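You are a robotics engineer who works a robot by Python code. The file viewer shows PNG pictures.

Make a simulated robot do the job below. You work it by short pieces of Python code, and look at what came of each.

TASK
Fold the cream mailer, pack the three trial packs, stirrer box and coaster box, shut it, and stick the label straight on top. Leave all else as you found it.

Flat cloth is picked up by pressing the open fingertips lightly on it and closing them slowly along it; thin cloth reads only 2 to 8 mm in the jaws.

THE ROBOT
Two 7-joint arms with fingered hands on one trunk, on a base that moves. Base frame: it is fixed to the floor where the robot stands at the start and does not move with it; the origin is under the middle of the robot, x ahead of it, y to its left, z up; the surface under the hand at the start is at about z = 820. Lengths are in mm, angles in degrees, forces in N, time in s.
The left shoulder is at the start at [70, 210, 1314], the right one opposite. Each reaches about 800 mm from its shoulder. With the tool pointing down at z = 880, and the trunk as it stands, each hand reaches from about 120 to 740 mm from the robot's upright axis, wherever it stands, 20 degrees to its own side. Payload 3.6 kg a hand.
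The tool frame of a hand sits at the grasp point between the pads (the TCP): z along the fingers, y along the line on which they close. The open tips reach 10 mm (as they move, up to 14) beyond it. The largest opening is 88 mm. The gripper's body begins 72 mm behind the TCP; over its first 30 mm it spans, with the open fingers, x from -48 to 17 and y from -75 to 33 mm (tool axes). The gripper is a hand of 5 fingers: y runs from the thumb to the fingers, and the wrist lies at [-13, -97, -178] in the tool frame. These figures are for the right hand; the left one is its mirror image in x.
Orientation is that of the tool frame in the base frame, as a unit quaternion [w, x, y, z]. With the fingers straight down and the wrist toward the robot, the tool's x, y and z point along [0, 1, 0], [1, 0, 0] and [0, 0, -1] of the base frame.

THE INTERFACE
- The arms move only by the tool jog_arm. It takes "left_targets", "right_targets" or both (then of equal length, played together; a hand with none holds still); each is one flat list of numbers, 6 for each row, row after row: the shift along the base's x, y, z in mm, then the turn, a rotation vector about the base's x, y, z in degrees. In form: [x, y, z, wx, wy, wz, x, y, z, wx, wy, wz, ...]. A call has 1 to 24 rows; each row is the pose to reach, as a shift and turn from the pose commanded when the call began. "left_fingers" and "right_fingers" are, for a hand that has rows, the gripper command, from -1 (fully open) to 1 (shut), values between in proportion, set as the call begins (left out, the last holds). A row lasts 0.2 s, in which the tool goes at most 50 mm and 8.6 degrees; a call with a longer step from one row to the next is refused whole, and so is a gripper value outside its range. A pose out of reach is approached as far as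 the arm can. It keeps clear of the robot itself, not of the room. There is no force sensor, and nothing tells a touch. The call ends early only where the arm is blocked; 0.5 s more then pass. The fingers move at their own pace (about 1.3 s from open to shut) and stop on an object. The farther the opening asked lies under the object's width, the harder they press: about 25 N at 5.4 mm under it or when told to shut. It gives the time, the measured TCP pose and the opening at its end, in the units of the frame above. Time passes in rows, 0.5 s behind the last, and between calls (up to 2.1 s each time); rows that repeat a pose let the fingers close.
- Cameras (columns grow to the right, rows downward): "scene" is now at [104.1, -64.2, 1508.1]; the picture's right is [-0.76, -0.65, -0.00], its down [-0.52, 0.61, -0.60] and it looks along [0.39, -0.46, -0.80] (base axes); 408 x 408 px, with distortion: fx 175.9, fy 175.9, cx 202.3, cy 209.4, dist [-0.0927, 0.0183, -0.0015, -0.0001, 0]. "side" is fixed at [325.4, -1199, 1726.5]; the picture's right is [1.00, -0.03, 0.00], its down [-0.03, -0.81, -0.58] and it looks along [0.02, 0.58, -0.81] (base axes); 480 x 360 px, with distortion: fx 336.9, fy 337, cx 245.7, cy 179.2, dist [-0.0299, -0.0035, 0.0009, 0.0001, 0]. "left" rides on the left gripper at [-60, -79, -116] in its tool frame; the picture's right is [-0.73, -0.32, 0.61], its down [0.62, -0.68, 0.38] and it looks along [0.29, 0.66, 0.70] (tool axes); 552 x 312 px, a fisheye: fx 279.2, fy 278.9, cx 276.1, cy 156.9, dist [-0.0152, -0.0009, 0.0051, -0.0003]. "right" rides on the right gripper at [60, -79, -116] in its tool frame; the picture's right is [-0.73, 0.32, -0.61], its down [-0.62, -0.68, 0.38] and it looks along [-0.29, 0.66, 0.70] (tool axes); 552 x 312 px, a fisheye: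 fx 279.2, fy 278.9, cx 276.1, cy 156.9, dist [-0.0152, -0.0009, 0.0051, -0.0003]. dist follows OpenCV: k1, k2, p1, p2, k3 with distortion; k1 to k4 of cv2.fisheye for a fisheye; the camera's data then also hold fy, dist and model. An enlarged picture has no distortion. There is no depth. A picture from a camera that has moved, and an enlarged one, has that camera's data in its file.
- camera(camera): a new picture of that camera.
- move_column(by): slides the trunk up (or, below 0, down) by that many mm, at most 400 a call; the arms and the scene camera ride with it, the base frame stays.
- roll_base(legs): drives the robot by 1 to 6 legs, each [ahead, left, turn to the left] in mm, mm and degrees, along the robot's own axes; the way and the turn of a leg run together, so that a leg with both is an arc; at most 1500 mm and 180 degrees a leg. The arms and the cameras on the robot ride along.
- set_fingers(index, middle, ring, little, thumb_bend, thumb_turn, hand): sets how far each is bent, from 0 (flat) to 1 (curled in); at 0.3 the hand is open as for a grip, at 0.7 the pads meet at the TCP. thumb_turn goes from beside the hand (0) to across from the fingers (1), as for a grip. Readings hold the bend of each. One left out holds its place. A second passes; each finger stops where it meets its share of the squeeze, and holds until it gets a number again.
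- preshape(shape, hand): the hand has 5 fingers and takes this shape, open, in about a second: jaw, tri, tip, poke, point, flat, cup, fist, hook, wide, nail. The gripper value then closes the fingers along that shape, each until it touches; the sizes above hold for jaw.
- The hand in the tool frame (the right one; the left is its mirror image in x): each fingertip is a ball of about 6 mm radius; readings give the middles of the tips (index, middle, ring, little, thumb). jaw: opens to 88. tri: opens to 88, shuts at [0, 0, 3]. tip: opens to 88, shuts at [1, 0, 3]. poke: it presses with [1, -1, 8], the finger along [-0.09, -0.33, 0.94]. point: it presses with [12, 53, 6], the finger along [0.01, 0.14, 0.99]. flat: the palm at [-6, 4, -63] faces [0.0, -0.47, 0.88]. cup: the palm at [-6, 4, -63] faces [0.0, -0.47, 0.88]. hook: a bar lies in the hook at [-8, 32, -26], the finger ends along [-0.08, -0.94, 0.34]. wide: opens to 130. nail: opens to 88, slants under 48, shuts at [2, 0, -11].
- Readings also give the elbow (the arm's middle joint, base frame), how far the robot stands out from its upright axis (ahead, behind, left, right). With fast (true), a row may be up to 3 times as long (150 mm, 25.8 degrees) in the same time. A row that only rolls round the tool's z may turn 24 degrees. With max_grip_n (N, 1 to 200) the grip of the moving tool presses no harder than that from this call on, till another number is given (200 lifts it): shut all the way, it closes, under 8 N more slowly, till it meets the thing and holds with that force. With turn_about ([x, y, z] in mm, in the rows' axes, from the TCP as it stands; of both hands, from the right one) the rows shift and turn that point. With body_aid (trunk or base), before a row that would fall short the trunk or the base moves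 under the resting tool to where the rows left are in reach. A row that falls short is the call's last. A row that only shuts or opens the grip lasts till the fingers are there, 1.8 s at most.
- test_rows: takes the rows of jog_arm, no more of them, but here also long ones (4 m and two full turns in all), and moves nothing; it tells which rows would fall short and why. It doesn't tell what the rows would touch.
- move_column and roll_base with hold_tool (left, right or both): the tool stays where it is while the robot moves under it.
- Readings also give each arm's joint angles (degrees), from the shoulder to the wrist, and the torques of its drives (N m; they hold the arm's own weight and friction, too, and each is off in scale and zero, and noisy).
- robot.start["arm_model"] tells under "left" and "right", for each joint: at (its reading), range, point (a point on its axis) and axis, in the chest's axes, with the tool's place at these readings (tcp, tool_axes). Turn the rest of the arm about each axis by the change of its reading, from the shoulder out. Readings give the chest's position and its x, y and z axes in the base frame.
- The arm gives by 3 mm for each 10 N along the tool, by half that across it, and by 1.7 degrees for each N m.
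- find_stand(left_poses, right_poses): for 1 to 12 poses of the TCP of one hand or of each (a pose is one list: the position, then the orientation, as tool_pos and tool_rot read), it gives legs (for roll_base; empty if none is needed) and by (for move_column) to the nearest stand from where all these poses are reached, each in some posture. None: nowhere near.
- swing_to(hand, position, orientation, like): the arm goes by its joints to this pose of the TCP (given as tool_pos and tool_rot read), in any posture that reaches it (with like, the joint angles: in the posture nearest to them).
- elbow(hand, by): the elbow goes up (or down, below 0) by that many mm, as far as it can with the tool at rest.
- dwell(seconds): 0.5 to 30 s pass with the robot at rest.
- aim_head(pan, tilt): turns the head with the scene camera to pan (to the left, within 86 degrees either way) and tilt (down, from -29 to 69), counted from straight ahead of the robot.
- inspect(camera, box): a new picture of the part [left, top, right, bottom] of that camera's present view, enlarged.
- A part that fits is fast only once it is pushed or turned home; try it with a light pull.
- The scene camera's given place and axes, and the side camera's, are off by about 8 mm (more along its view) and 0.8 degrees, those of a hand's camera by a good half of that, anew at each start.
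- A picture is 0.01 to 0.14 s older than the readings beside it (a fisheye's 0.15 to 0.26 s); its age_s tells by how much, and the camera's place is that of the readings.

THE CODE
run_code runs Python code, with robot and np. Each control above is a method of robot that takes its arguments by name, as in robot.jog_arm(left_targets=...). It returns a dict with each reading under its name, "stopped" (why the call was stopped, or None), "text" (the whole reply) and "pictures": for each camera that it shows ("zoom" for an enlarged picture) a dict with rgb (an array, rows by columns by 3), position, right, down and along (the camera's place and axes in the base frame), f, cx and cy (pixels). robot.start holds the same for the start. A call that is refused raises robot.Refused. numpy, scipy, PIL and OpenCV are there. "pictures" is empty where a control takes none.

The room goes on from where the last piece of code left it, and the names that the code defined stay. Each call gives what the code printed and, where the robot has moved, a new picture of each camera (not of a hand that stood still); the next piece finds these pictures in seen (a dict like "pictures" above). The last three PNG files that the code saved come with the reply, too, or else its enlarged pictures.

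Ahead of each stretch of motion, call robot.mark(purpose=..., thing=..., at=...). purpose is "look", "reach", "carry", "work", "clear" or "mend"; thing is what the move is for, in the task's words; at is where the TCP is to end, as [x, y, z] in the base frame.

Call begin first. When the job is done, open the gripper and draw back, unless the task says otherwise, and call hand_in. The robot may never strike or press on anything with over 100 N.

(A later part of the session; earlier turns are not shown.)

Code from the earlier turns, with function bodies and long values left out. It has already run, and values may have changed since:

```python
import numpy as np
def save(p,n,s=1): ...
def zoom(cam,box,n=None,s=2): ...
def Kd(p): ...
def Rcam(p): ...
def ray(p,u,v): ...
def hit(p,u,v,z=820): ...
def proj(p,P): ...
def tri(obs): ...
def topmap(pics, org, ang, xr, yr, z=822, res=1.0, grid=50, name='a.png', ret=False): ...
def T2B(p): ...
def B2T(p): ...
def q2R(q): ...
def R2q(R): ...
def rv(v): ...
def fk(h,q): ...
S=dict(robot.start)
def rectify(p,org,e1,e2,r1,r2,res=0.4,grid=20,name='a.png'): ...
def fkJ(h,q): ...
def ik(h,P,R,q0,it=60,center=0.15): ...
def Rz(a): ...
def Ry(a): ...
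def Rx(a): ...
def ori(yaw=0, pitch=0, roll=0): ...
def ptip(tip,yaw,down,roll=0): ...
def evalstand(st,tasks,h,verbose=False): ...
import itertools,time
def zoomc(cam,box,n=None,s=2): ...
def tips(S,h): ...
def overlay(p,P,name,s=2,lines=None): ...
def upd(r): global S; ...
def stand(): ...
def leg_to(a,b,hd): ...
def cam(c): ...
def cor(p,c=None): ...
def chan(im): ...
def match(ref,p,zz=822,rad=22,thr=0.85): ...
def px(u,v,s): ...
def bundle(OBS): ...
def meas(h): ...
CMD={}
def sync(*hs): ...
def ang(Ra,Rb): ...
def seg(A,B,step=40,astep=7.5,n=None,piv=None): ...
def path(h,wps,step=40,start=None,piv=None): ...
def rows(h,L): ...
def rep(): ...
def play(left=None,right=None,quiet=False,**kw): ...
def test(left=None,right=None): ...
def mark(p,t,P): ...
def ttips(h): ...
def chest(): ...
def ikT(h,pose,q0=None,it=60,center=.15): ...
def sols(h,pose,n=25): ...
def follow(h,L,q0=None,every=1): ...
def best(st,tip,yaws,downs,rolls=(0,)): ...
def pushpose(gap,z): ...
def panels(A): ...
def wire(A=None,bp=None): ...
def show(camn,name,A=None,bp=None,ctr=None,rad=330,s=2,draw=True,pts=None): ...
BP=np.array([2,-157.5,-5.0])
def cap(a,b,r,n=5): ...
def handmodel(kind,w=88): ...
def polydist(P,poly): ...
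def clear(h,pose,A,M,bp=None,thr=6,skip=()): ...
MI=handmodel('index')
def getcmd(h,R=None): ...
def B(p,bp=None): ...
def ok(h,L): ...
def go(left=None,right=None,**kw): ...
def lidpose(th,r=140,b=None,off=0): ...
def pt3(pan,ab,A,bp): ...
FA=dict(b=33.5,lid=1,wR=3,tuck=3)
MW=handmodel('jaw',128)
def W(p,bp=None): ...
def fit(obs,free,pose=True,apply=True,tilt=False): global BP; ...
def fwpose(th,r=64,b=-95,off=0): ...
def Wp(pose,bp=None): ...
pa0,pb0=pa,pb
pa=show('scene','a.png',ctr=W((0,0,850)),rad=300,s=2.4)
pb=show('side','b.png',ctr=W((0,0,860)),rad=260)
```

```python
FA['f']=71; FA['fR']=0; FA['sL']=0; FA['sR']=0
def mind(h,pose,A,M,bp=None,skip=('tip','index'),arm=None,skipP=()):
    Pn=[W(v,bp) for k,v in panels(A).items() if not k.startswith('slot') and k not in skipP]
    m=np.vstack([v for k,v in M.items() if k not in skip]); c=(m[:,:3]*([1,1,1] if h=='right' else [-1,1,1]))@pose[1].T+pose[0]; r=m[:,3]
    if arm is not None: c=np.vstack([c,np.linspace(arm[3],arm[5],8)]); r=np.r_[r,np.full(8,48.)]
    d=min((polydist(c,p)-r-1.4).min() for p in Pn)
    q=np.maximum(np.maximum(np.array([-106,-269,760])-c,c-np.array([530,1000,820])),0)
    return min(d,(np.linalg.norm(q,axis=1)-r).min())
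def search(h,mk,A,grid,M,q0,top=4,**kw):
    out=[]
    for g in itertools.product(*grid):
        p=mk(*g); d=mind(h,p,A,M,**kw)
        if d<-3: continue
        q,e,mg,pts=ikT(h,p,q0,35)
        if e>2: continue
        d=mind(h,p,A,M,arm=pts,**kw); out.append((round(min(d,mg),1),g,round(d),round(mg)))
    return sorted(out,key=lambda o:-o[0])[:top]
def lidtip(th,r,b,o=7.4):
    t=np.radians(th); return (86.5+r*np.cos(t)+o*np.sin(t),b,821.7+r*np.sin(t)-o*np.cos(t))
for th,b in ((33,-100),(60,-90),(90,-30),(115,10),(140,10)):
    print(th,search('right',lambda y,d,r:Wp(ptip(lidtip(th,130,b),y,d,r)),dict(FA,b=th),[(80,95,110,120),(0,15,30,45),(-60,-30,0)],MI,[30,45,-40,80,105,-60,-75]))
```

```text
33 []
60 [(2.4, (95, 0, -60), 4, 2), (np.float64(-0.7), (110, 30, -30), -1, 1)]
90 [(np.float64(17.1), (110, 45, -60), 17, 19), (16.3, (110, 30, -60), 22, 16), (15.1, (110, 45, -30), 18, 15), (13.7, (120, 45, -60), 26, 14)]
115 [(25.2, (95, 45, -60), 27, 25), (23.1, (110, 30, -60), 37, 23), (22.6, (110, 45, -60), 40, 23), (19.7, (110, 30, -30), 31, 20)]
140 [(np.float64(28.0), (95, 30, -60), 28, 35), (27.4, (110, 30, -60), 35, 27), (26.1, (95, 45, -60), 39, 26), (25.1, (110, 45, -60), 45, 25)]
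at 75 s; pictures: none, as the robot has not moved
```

```python
def lidpose(th,r=None,o=7.4):
    k=[20,40,60,75,90,115,142]
    f=lambda v:float(np.interp(th,k,v))
    return Wp(ptip(lidtip(th,f([125,125,128,130,130,130,130]) if r is None else r,f([-100,-100,-95,-80,-35,10,10]),o),f([70,80,95,104,110,108,104]),f([10,12,18,28,36,36,36]),f([0,-12,-28,-40,-50,-55,-55])))
ths=[18,30,40,50,60,70,80,90,100,115,130,142]
for th in ths: print(th,clear('right',lidpose(th),dict(FA,b=max(33,th)),MI))
follow('right',[lidpose(t) for t in ths],q0=[30,30,-30,50,100,-55,-88])
tr=[Wp(ptip((-140,-160,915),58,18,35))+(35,),Wp(ptip((-40,-260,920),62,24,10))+(48,),Wp(ptip((130,-275,895),64,18,0))+(48,),Wp(ptip((200,-215,858),64,12,0))+(35,),lidpose(18)+(30,)]
Rr=path('right',tr); print(len(Rr),[round(mind('right',p,FA,MI,skip=())) for p in Rr])
F=path('right',[lidpose(t)+(25,) for t in range(25,143,9)],start=Rr[-1]); print(ok('right',Rr),ok('right',Rr+F))
hold2=(np.array([0,262,810.]),ori(-20))
for th in (33,90,120,130,142): print(th,clear('left',Wp(hold2),dict(FA,b=th),MW,skip=('ftips','ttip','fing','thumb'),thr=15), [c for c in clear('left',Wp(hold2),dict(FA,b=th),MW,thr=15) if '-iL' not in c and 'table' not in c])
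```

```text
18 []
30 ['palm-wR -9', 'index-lid -1', 'index-wR -8', 'fist-wR -7']
40 ['palm-wR -14', 'tip-lid 1', 'index-lid -6', 'index-wR -8', 'fist-wR -8']
50 ['palm-wR -17', 'tip-lid 1', 'index-lid -5', 'index-wR -9', 'fist-wR -5']
60 ['palm-wR -8', 'tip-lid 1', 'index-lid -3', 'index-wR -4', 'fist-wR 5']
70 ['palm-wR 0', 'tip-lid 1', 'index-lid -0', 'index-wR 1']
80 ['tip-lid 1', 'index-lid 1']
90 ['tip-lid 1', 'index-lid 3']
100 ['tip-lid 1', 'index-lid 4']
115 ['tip-lid 1', 'index-lid 5']
130 ['tip-lid 1']
142 ['tip-lid 1']
0 [ 223. -314.  797.] [  40.   19.  -25.   31.  103.  -62. -101.] 0.1 19 elb [ -77. -484. 1039.] wr [ 187. -478.  912.]
1 [ 225. -317.  824.] [  40.   22.  -27.   39.  102.  -65. -101.] 0.1 16 elb [ -79. -500. 1041.] wr [ 196. -479.  942.]
2 [ 226. -318.  846.] [  42.   25.  -32.   44.  104.  -66. -105.] 0.0 15 elb [ -76. -513. 1049.] wr [ 203. -480.  967.]
3 [ 230. -316.  870.] [  46.   28.  -39.   46.  107.  -68. -111.] 0.0 13 elb [ -65. -521. 1067.] wr [ 215. -473.  998.]
4 [ 229. -309.  894.] [  50.   30.  -46.   49.  111.  -70. -119.] 0.0 11 elb [ -56. -528. 1084.] wr [ 223. -462. 1027.]
5 [ 223. -294.  919.] [  54.   34.  -55.   59.  110.  -68. -121.] 0.0 13 elb [ -51. -543. 1102.] wr [ 219. -435. 1064.]
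6 [ 210. -266.  939.] [  58.   36.  -62.   68.  108.  -65. -122.] 0.1 16 elb [ -45. -548. 1117.] wr [ 205. -398. 1093.]
7 [ 191. -228.  954.] [  62.   35.  -67.   76.  104.  -63. -121.] 0.1 18 elb [ -38. -543. 1128.] wr [ 184. -353. 1114.]
8 [ 168. -211.  955.] [  60.   37.  -69.   84.  101.  -58. -116.] 0.1 23 elb [ -42. -551. 1125.] wr [ 157. -338. 1113.]
9 [ 134. -185.  949.] [  59.   37.  -71.   92.   95.  -52. -110.] 0.0 29 elb [ -48. -555. 1118.] wr [ 118. -314. 1105.]
10 [ 103. -190.  933.] [  56.   41.  -73.  100.   89.  -47. -102.] 0.0 34 elb [ -61. -573. 1112.] wr [  82. -319. 1088.]
11 [  81. -193.  914.] [ 53.  43. -75. 105.  83. -44. -97.] 0.0 37 elb [ -71. -582. 1104.] wr [  57. -321. 1070.]
19 [20, 20, 30, 21, 33, 55, 65, 58, 52, 47, 47, 42, 41, 43, 45, 32, 23, 16, 7]
True True
33 [] ['ftips-sL 15', 'fing-sL 10']
90 [] ['ftips-sL 15', 'fing-sL 10']
120 [] ['ftips-sL 15', 'fing-sL 10']
130 [] ['ftips-sL 15', 'fing-bL 13', 'fing-sL 10']
142 [] ['ftips-sL 15', 'fing-bL 12', 'fing-sL 10']
at 75 s; pictures: scene, side
```

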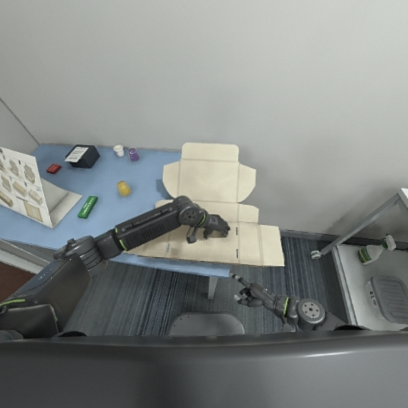

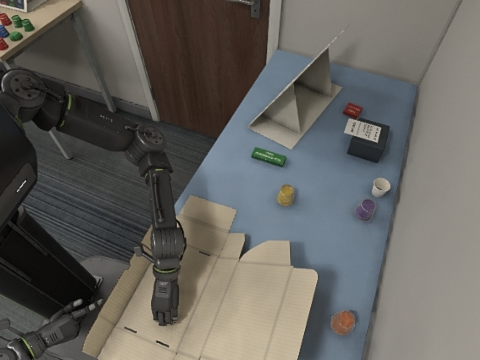

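```python
mark('reach','cream mailer',Rr[-1][0])
P,R=CMD['left']
L=[(P,R)]*(len(Rr)-3)+seg((P,R),(P+[0,0,22],R),n=3)
go(L,Rr,quiet=True)
mark('reach','cream mailer',Wp(hold2)[0])
L=path('left',[Wp((hold2[0]+[0,-20,32],hold2[1]))+(45,),Wp((hold2[0]+[0,0,12],hold2[1]))+(15,),Wp(hold2)+(4,)])
print([round(mind('left',p,FA,MW,skip=('ftips','ttip'),skipP=('base','sL','iL'))) for p in L])
go(L,left_fingers=-1)
print(S['left_fingertips'],B(ttips('left')).round(1))
pa=show('scene','a.png',ctr=W((0,50,850)),rad=330,s=2.4)
```

```text
[32, 31, 30, 30, 28, 27, 26, 26, 16, 6, 2, -2, -6]
left [  1.3 101.1 815.4] err [-1.4  2.5  5.4] 0.7 w 130.1 q [ 19.  62. -50. 106.  42. -36.  20.] elb [-341.  248. 1098.]
right [ 220.7 -313.   798.1] err [-1.8  0.9  1. ] 0.5 w 51.8 q [ 38.  20. -23.  37. 100. -62. -98.] elb [ -84. -492. 1031.]
[[-5.1, 69.5, -12.1], [8.8, 71.6, -11.3], [22.9, 70.4, -14.3], [38.7, 65.3, -32.6], [0.1, -70.9, -12.8]] [[ 62.2 236.  828.3]
 [ 68.9 248.4 827.5]
 [ 72.6 262.  830.5]
 [ 73.  278.7 848.8]
 [-68.  288.9 827.4]]
at 83 s; pictures: scene, right, left, side, a.png
```

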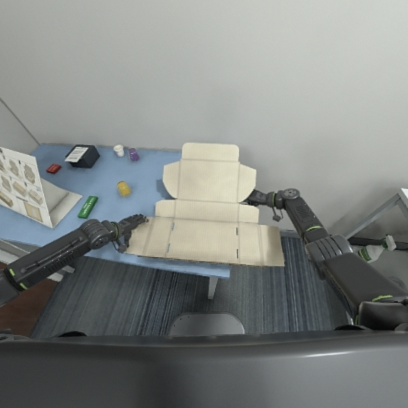

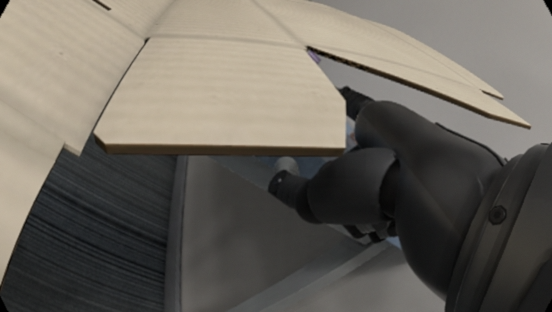

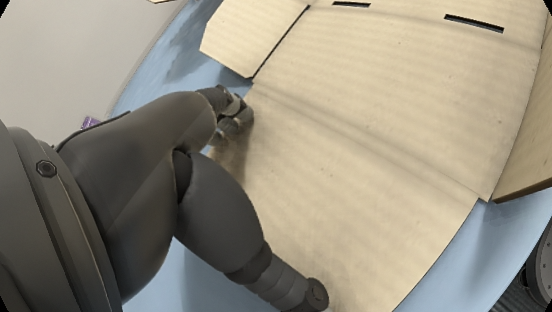

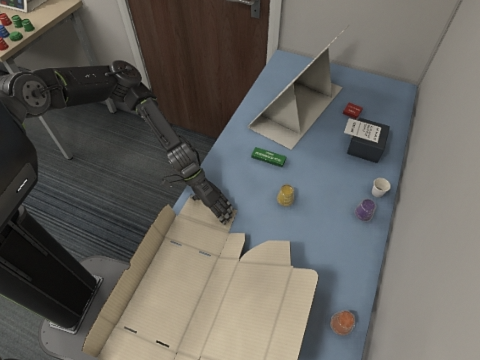

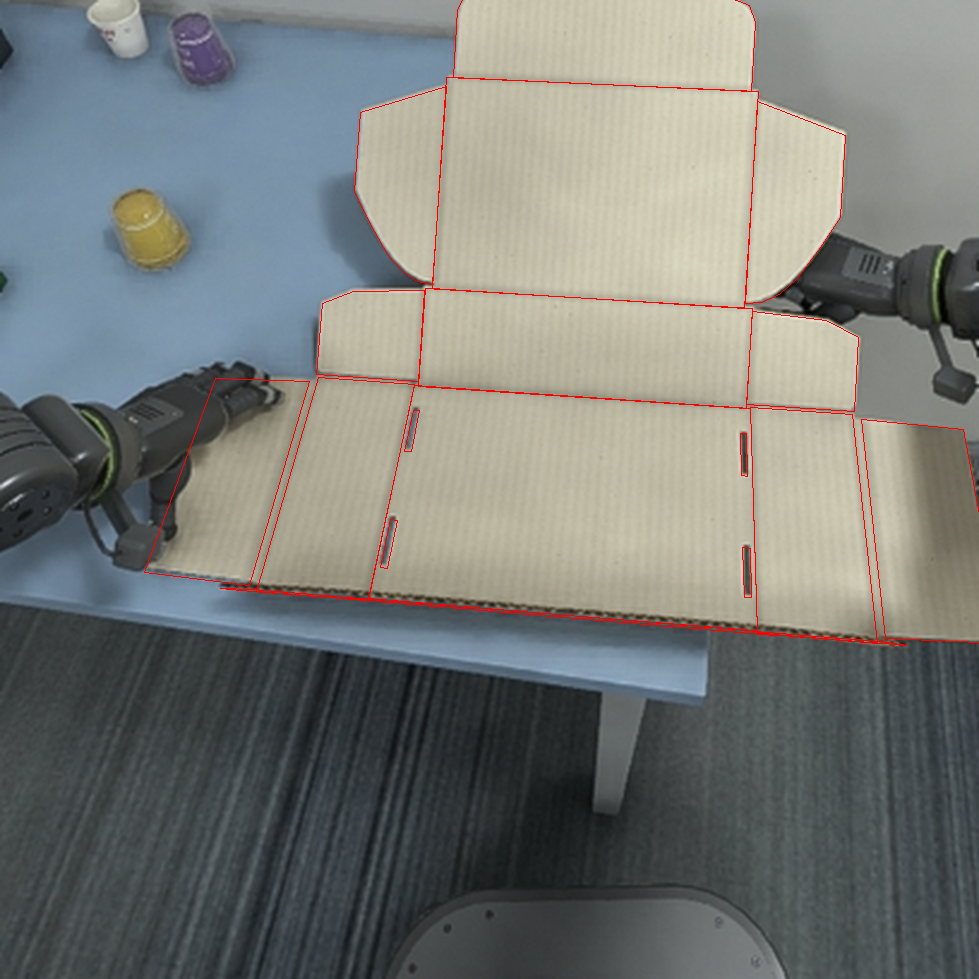

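```python
mark('work','cream mailer',lidpose(140)[0])
go(right=path('right',[lidpose(t)+(25,) for t in range(25,125,9)]))
FA['b']=120
print(S['right_fingertips'][0],B(ttips('right')[0]))
pa=show('scene','a.png',ctr=W((0,0,900)),rad=330,s=2.4); pb=show('side','b.png',ctr=W((0,0,900)),rad=300); show('left','c.png')
```

```text
left [5.000e-01 1.001e+02 8.168e+02] err [-2.1  1.5  6.8] 1.0 w 129.9 q [ 19.  63. -50. 106.  42. -36.  20.] elb [-343.  254. 1100.]
right [ 111.3 -187.9  941.3] err [-3.1 -0.   1.2] 0.2 w 42.6 q [  45.   35.  -56.  100.   82.  -60. -104.] elb [ -77. -555. 1070.]
[15.8, 72.8, -12.9] [ 25.60994482   3.47341505 926.39496325]
at 88 s; pictures: scene, right, side, a.png, b.png, c.png
```

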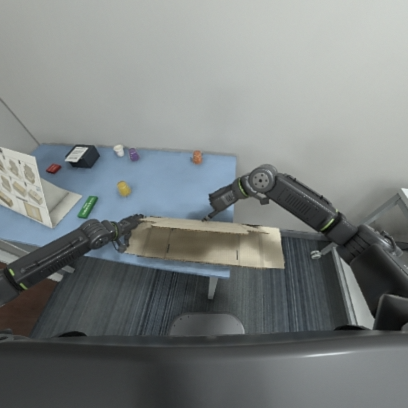

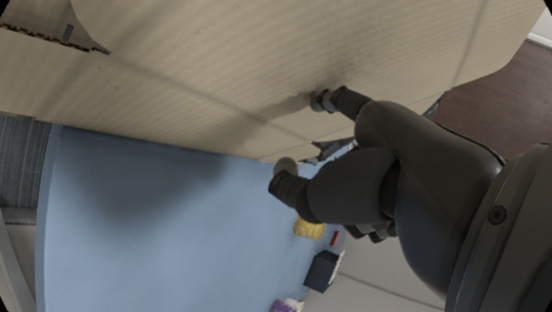

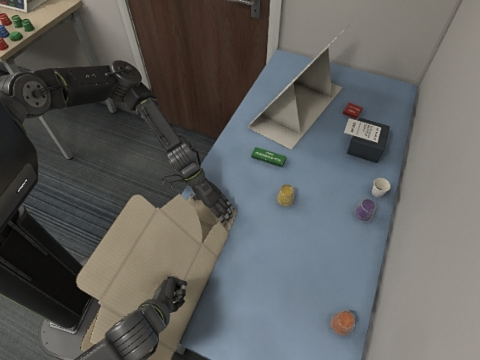

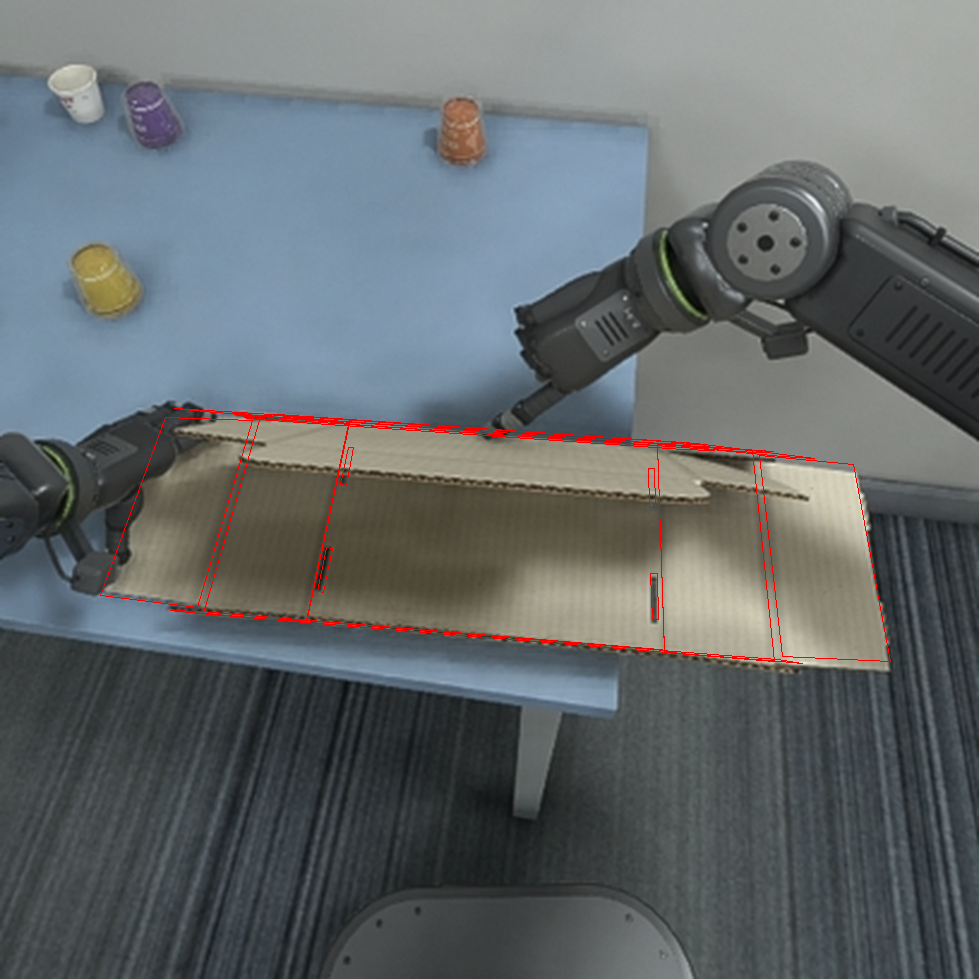

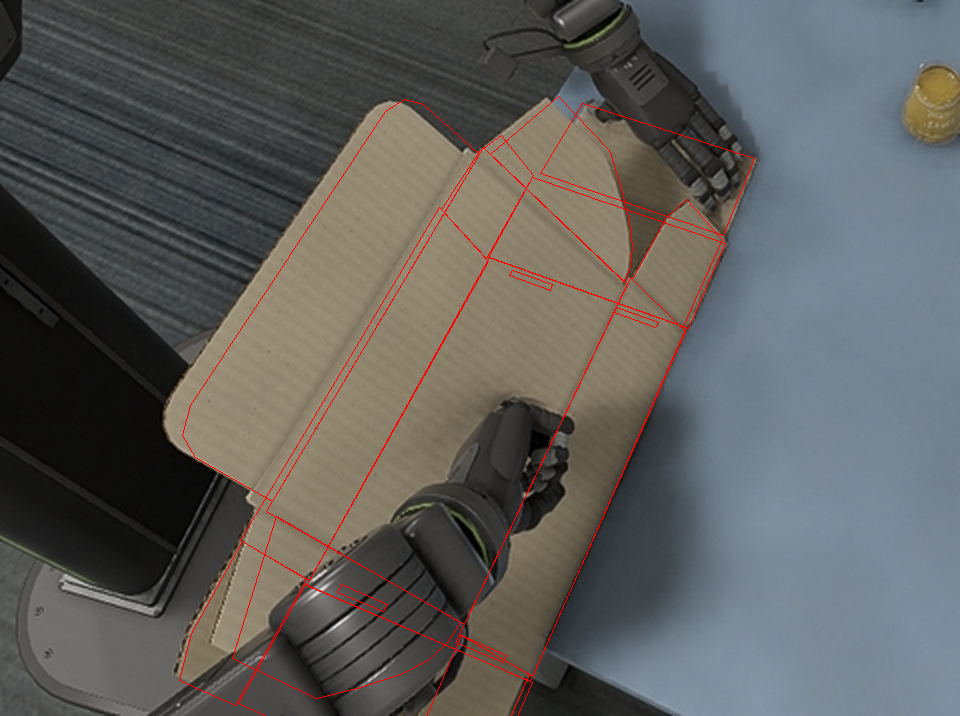

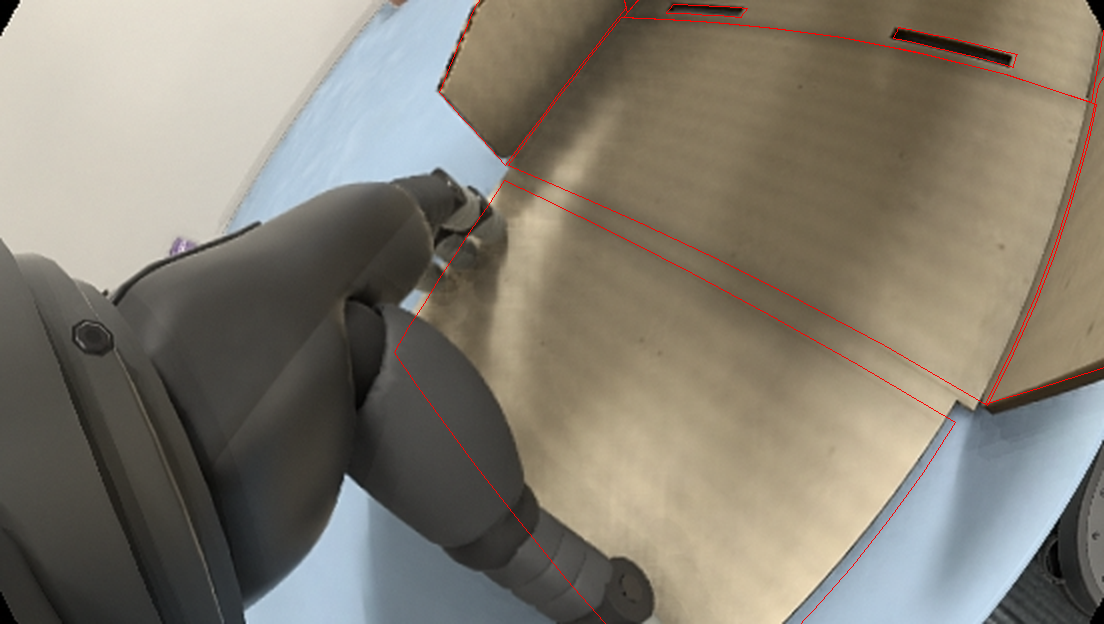

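```python
go(right=path('right',[lidpose(t,r=126)+(12,) for t in (131,138,144,148)]))
FA['b']=140
print(S['right_fingertips'][0],B(ttips('right')[0]))
pb=show('side','b.png',ctr=W((0,0,900)),rad=300); pl=show('left','c.png'); pa=show('scene','a.png',ctr=W((0,0,900)),rad=330,s=2.4)
```

```text
left [3.000e-01 9.980e+01 8.173e+02] err [-2.3  1.2  7.3] 1.1 w 129.4 q [ 19.  63. -50. 106.  42. -36.  20.] elb [-343.  254. 1100.]
right [  74.6 -193.5  902.8] err [-1.7  0.1  1.5] 0.7 w 56.7 q [ 38.  38. -58. 105.  74. -54. -98.] elb [-102. -573. 1053.]
[5.3, 85.1, -27.3] [-21.4726798   13.38794635 903.68629556]
at 91 s; pictures: scene, right, side, b.png, c.png, a.png
```

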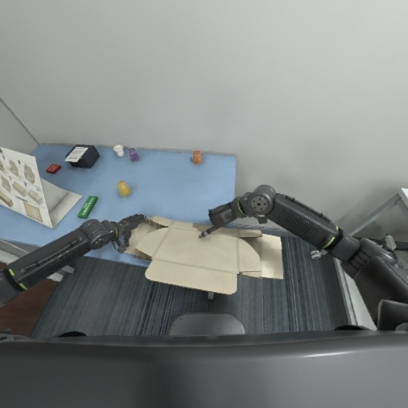

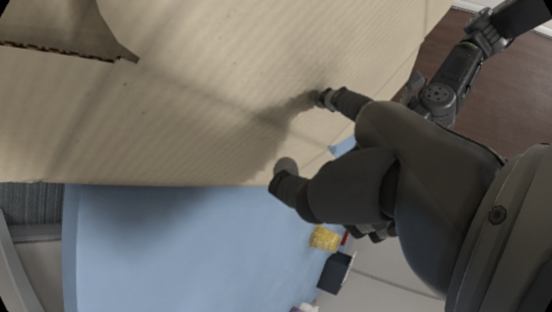

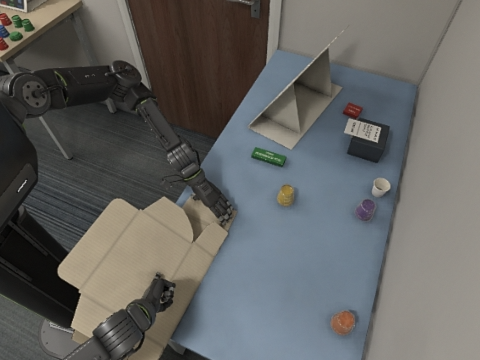

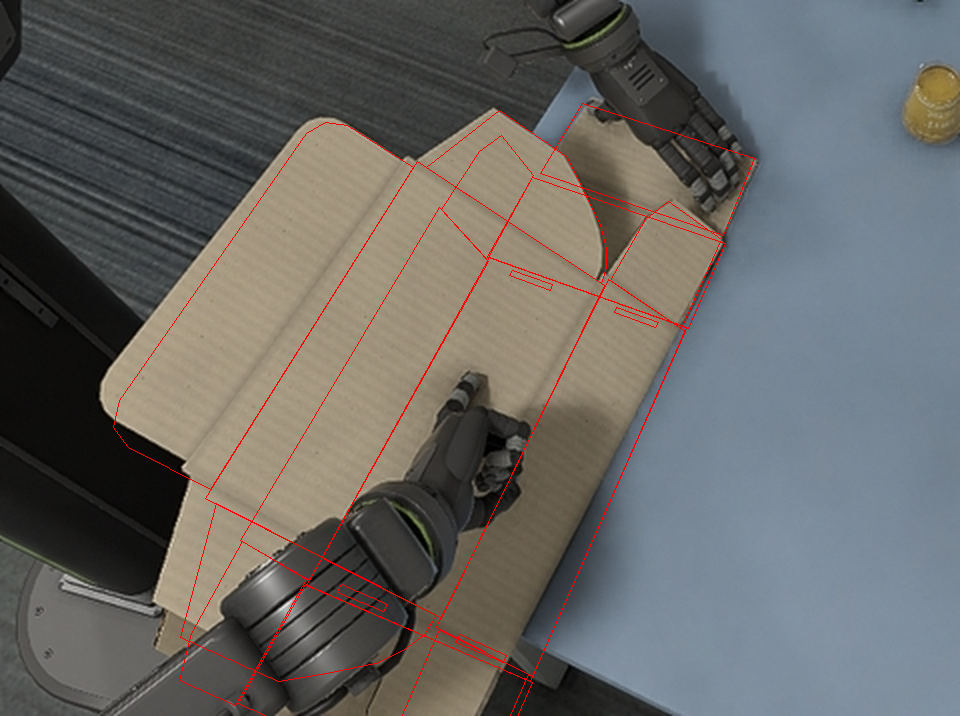

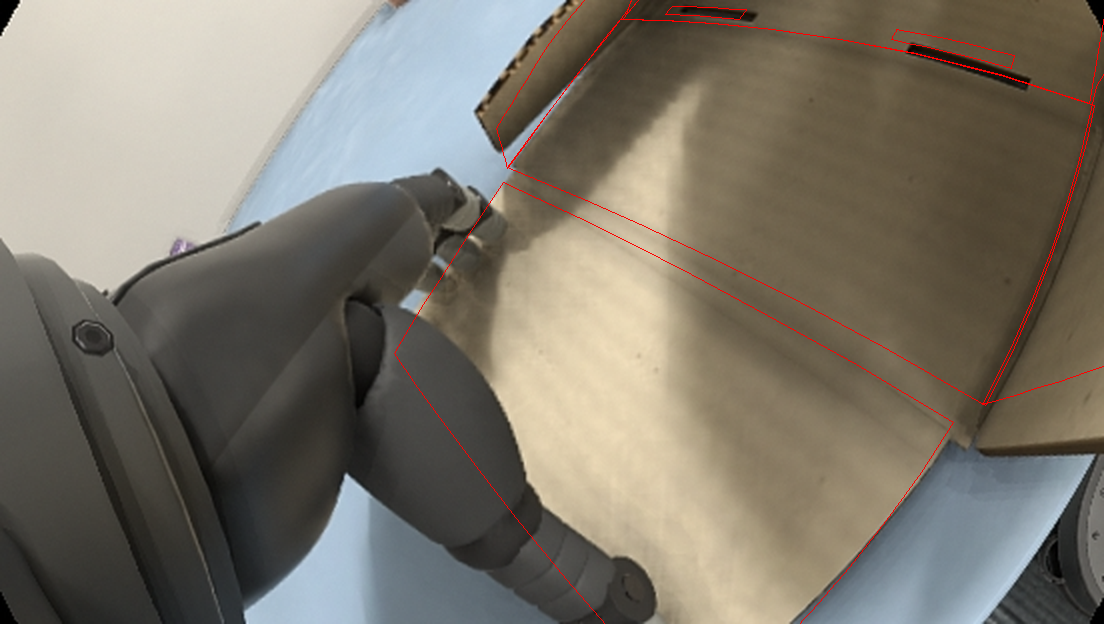

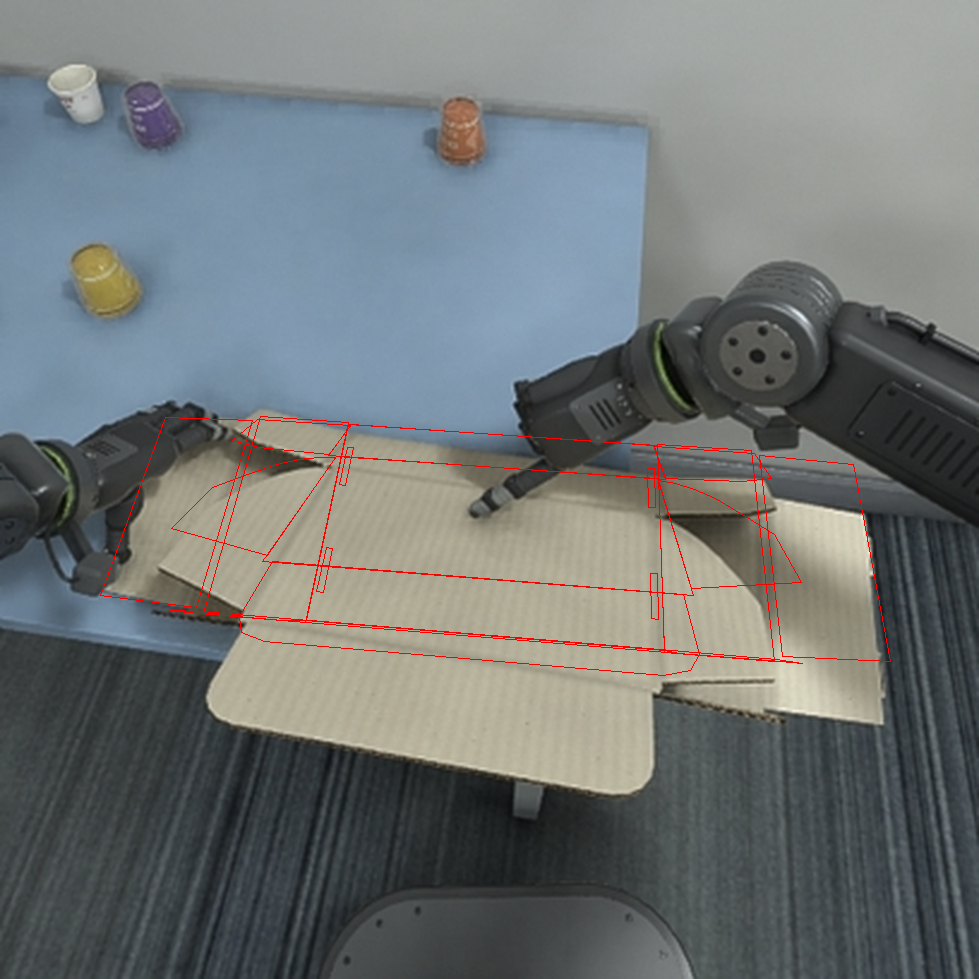

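```python
A,bp=fit([(pa,2.4,[('lid',334.5,123.5,240,612),('lid',334.5,-123.5,662,690),('wL',303,192,158,569),('wR',303,-192,773,681),('bR',147,-212,775,511),('b',164.5,-129.5,657,516),('lid',166,124,325,464),('iR',81,-293.5,863,513),('iR',-81,-293.5,882,724),('fL',-147,212,152,611),('fR',-147,-212,785,721)]),
(pb,2,[('wL',303,192,495,109),('lid',334.5,123.5,406,156),('lid',334.5,-123.5,183,468),('wR',303,-192,153,603),('bL',147,212,671,201),('iL',81,293.5,757,157)]),
(pl,2,[('base',46,126.5,718,13),('base',-46,126.5,968,66),('bL',147,212,477,112),('sL',-88,211,968,447)])],['b','lid','f','wR','sL','iL'],tilt=True,apply=False)
overlay(pa,None,'a.png',2.4,wire(A,bp)); overlay(pb,None,'b.png',2,wire(A,bp))
```

```text
BP [  -0.3 -159.2   -1.2   -1.3    0.2    0.6] {'b': 135.1, 'lid': 19.5, 'f': 69.9, 'wR': 9.9, 'sL': 7.5, 'iL': -7.7} res [ 2.  4.  0. -0.  1. -4. -1. -0. -1.  4.  6. -7.  5. -5. -2.  0. -1. -2.
 -1.  0.  1. -0. -1.  0.  0.  1. -4. -1. -3. -6.  0. -1.  1. -0.  0. -0.
  1.  1.  1.  2. -1. -0.]
at 91 s; pictures: a.png, b.png
```

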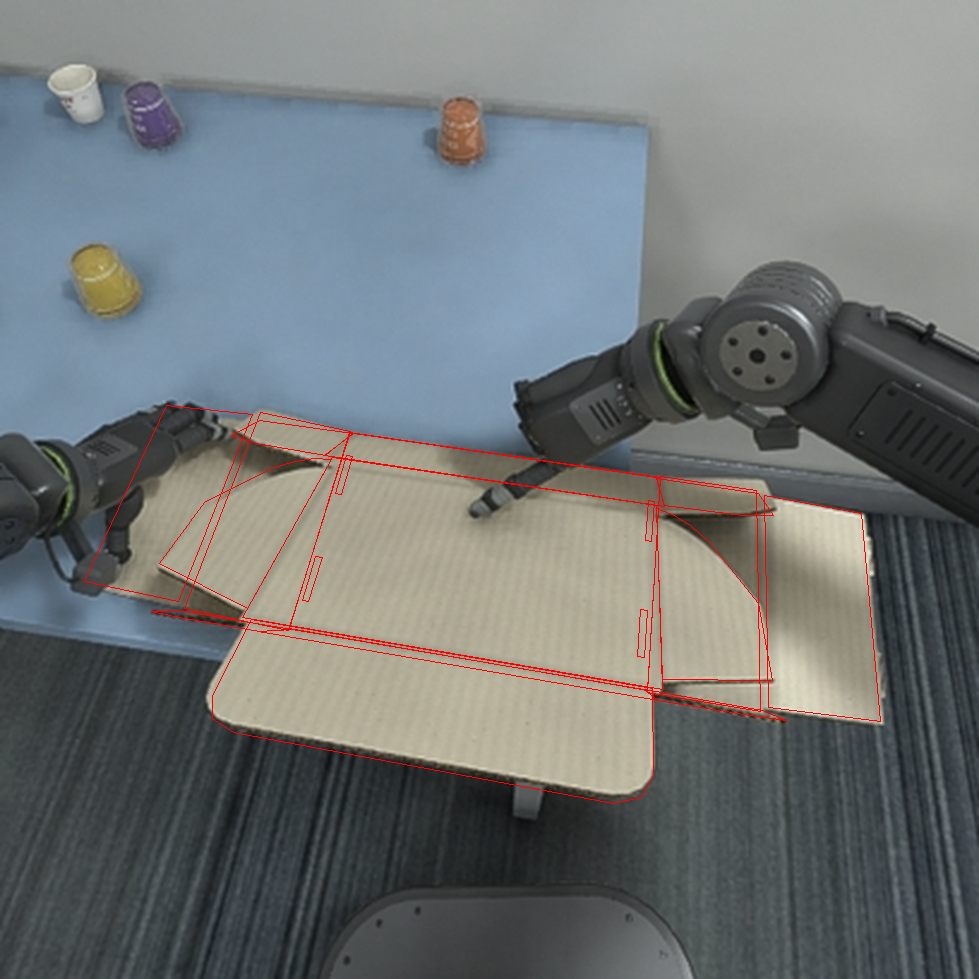

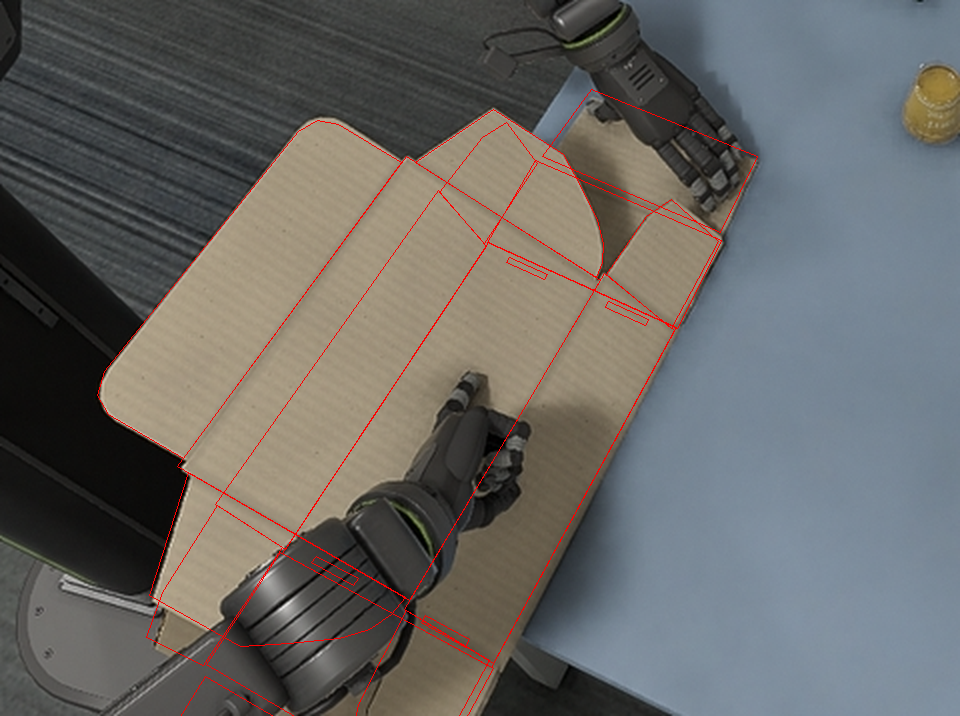

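```python
A,bp=fit([(pa,2.4,[('lid',334.5,123.5,240,612),('lid',334.5,-123.5,662,690),('wL',303,192,158,569),('wR',303,-192,773,681),('bR',147,-212,775,511),('b',164.5,-129.5,657,516),('lid',166,124,325,464),('iR',81,-293.5,863,513),('iR',-81,-293.5,882,724),('fL',-147,212,152,611),('fR',-147,-212,785,721),('bL',92,212,262,411),('bR',92,-212,765,480)]),
(pb,2,[('wL',303,192,495,109),('lid',334.5,123.5,406,156),('lid',334.5,-123.5,183,468),('wR',303,-192,153,603),('bL',147,212,671,201),('iL',81,293.5,757,157),('bL',92,212,723,237)]),
(pl,2,[('base',46,126.5,718,13),('base',-46,126.5,968,66),('bL',147,212,477,112),('bL',92,212,500,152),('sL',-88,211,968,447)])],['b','lid','f','wR','wL','bL','bR','sL','iL'],tilt=True,apply=False)
show('left','a.png',A=A,bp=bp); show('right','b.png',A=A,bp=bp); zoomc('left',[200,0,552,240],'c.png',2)
```

```text
BP [   0.3 -159.4   -1.3   -1.7    0.4    0.5] {'b': 140.4, 'lid': 11.5, 'f': 69.0, 'wR': 8.8, 'wL': 2.4, 'bL': -5.4, 'bR': -7.9, 'sL': 6.4, 'iL': -3.6} res [ 1.  3.  1. -1.  1. -1.  0.  0. -1. -2.  5. -1.  5.  2. -2.  0. -1. -2.
 -0. -0.  1.  0. -1.  2. -3.  1. -2.  1.  0. -0. -5. -2. -5. -7.  2. -0.
  2. -0. -0.  3.  0. -0. -0.  1. -0.  0. -1. -1. -2. -0.]
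at 91 s; pictures: a.png, b.png, c.png
```

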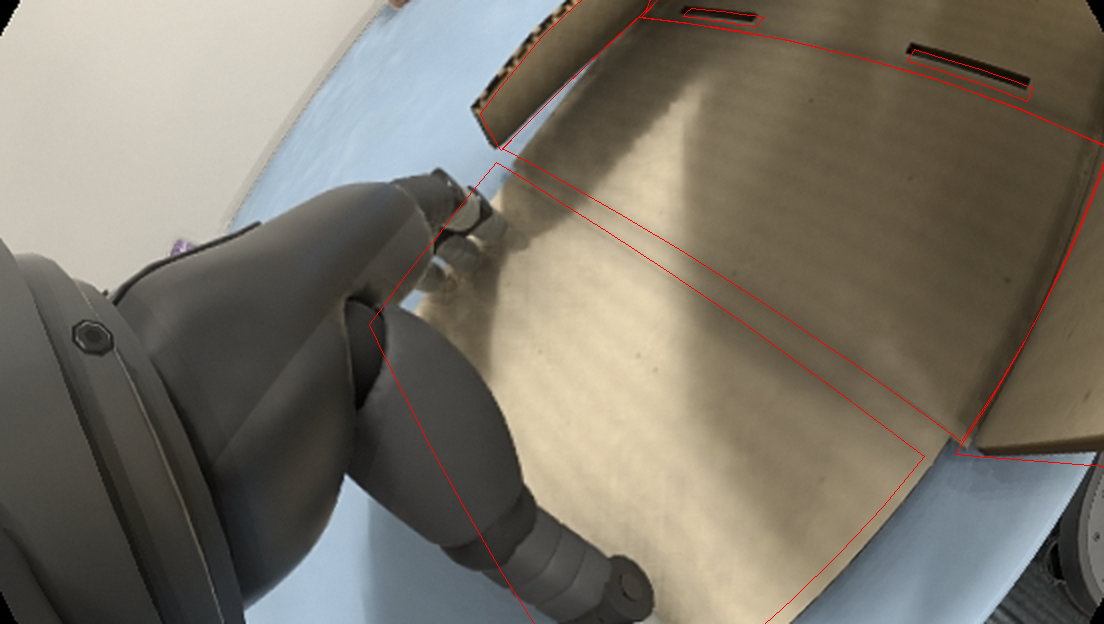

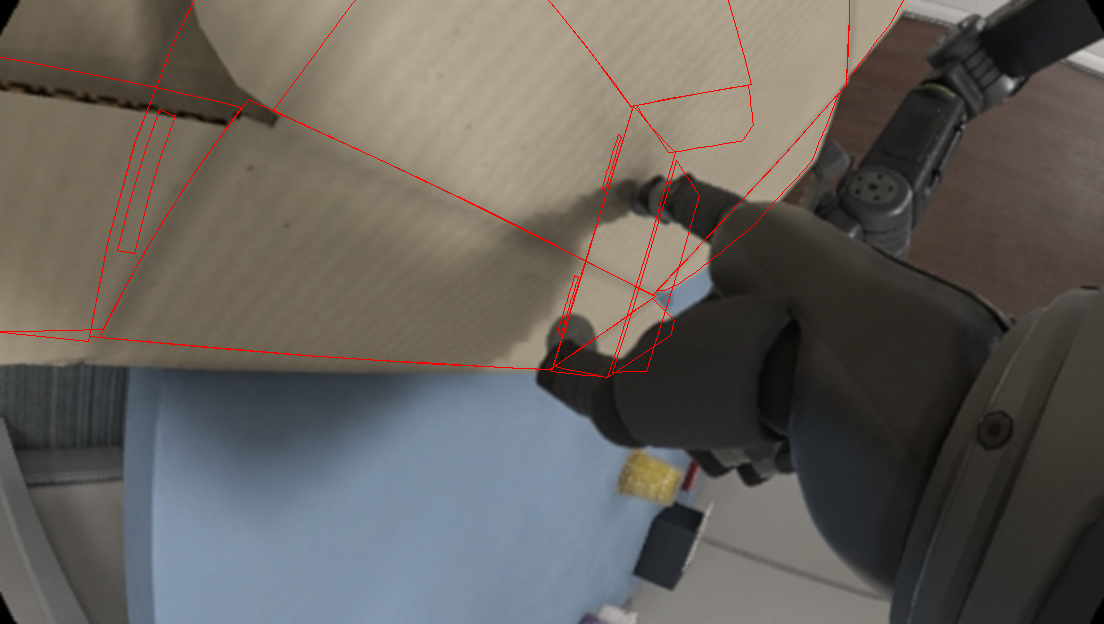

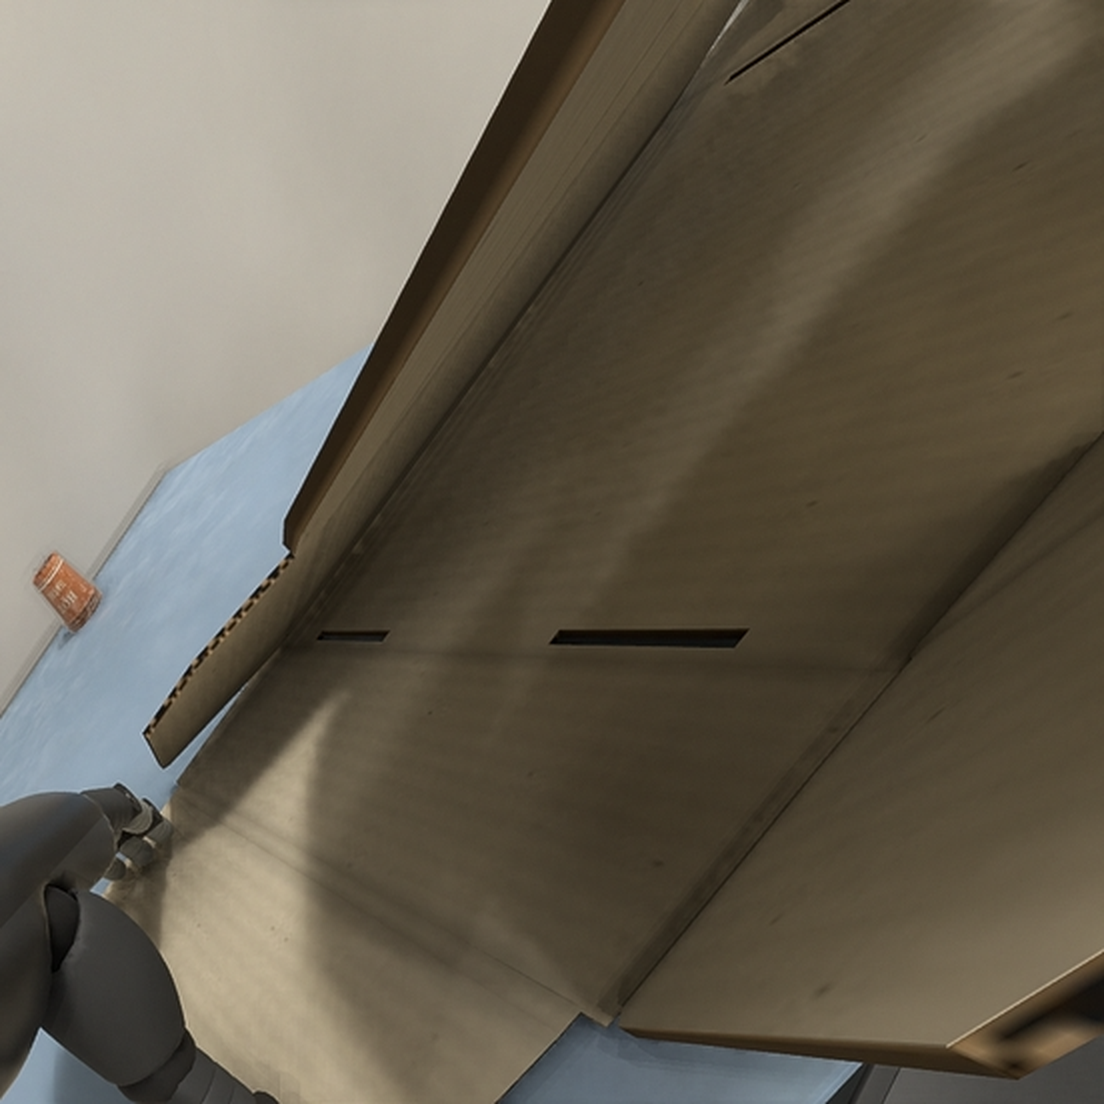

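```python
BP=np.array([2,-159.5,-1.0])
mark('clear','cream mailer',lidpose(45)[0])
go(right=path('right',[lidpose(t)+(30,) for t in (135,122,110,98,86,75,64,54,44)]))
FA.update(b=62,lid=6)
print(S['right_fingertips'][0],B(ttips('right')[0]))
pa=show('scene','a.png',ctr=W((0,0,900)),rad=330,s=2.4); pb=show('side','b.png',ctr=W((0,0,900)),rad=300); pr=show('right','c.png')
```

```text
left [  1.8  99.9 815.8] err [-0.8  1.3  5.8] 1.2 w 130.1 q [ 19.  62. -51. 106.  42. -36.  20.] elb [-342.  253. 1099.]
right [ 198.1 -330.   855.5] err [-1.4  0.  -0.3] 0.3 w 51.8 q [ 35.  37. -40.  65. 111. -56. -98.] elb [-107. -572. 1047.]
[10.8, 80.8, -20.3] [179.70988593 -99.65806082 901.73833878]
at 95 s; pictures: scene, right, side, a.png, b.png, c.png
```

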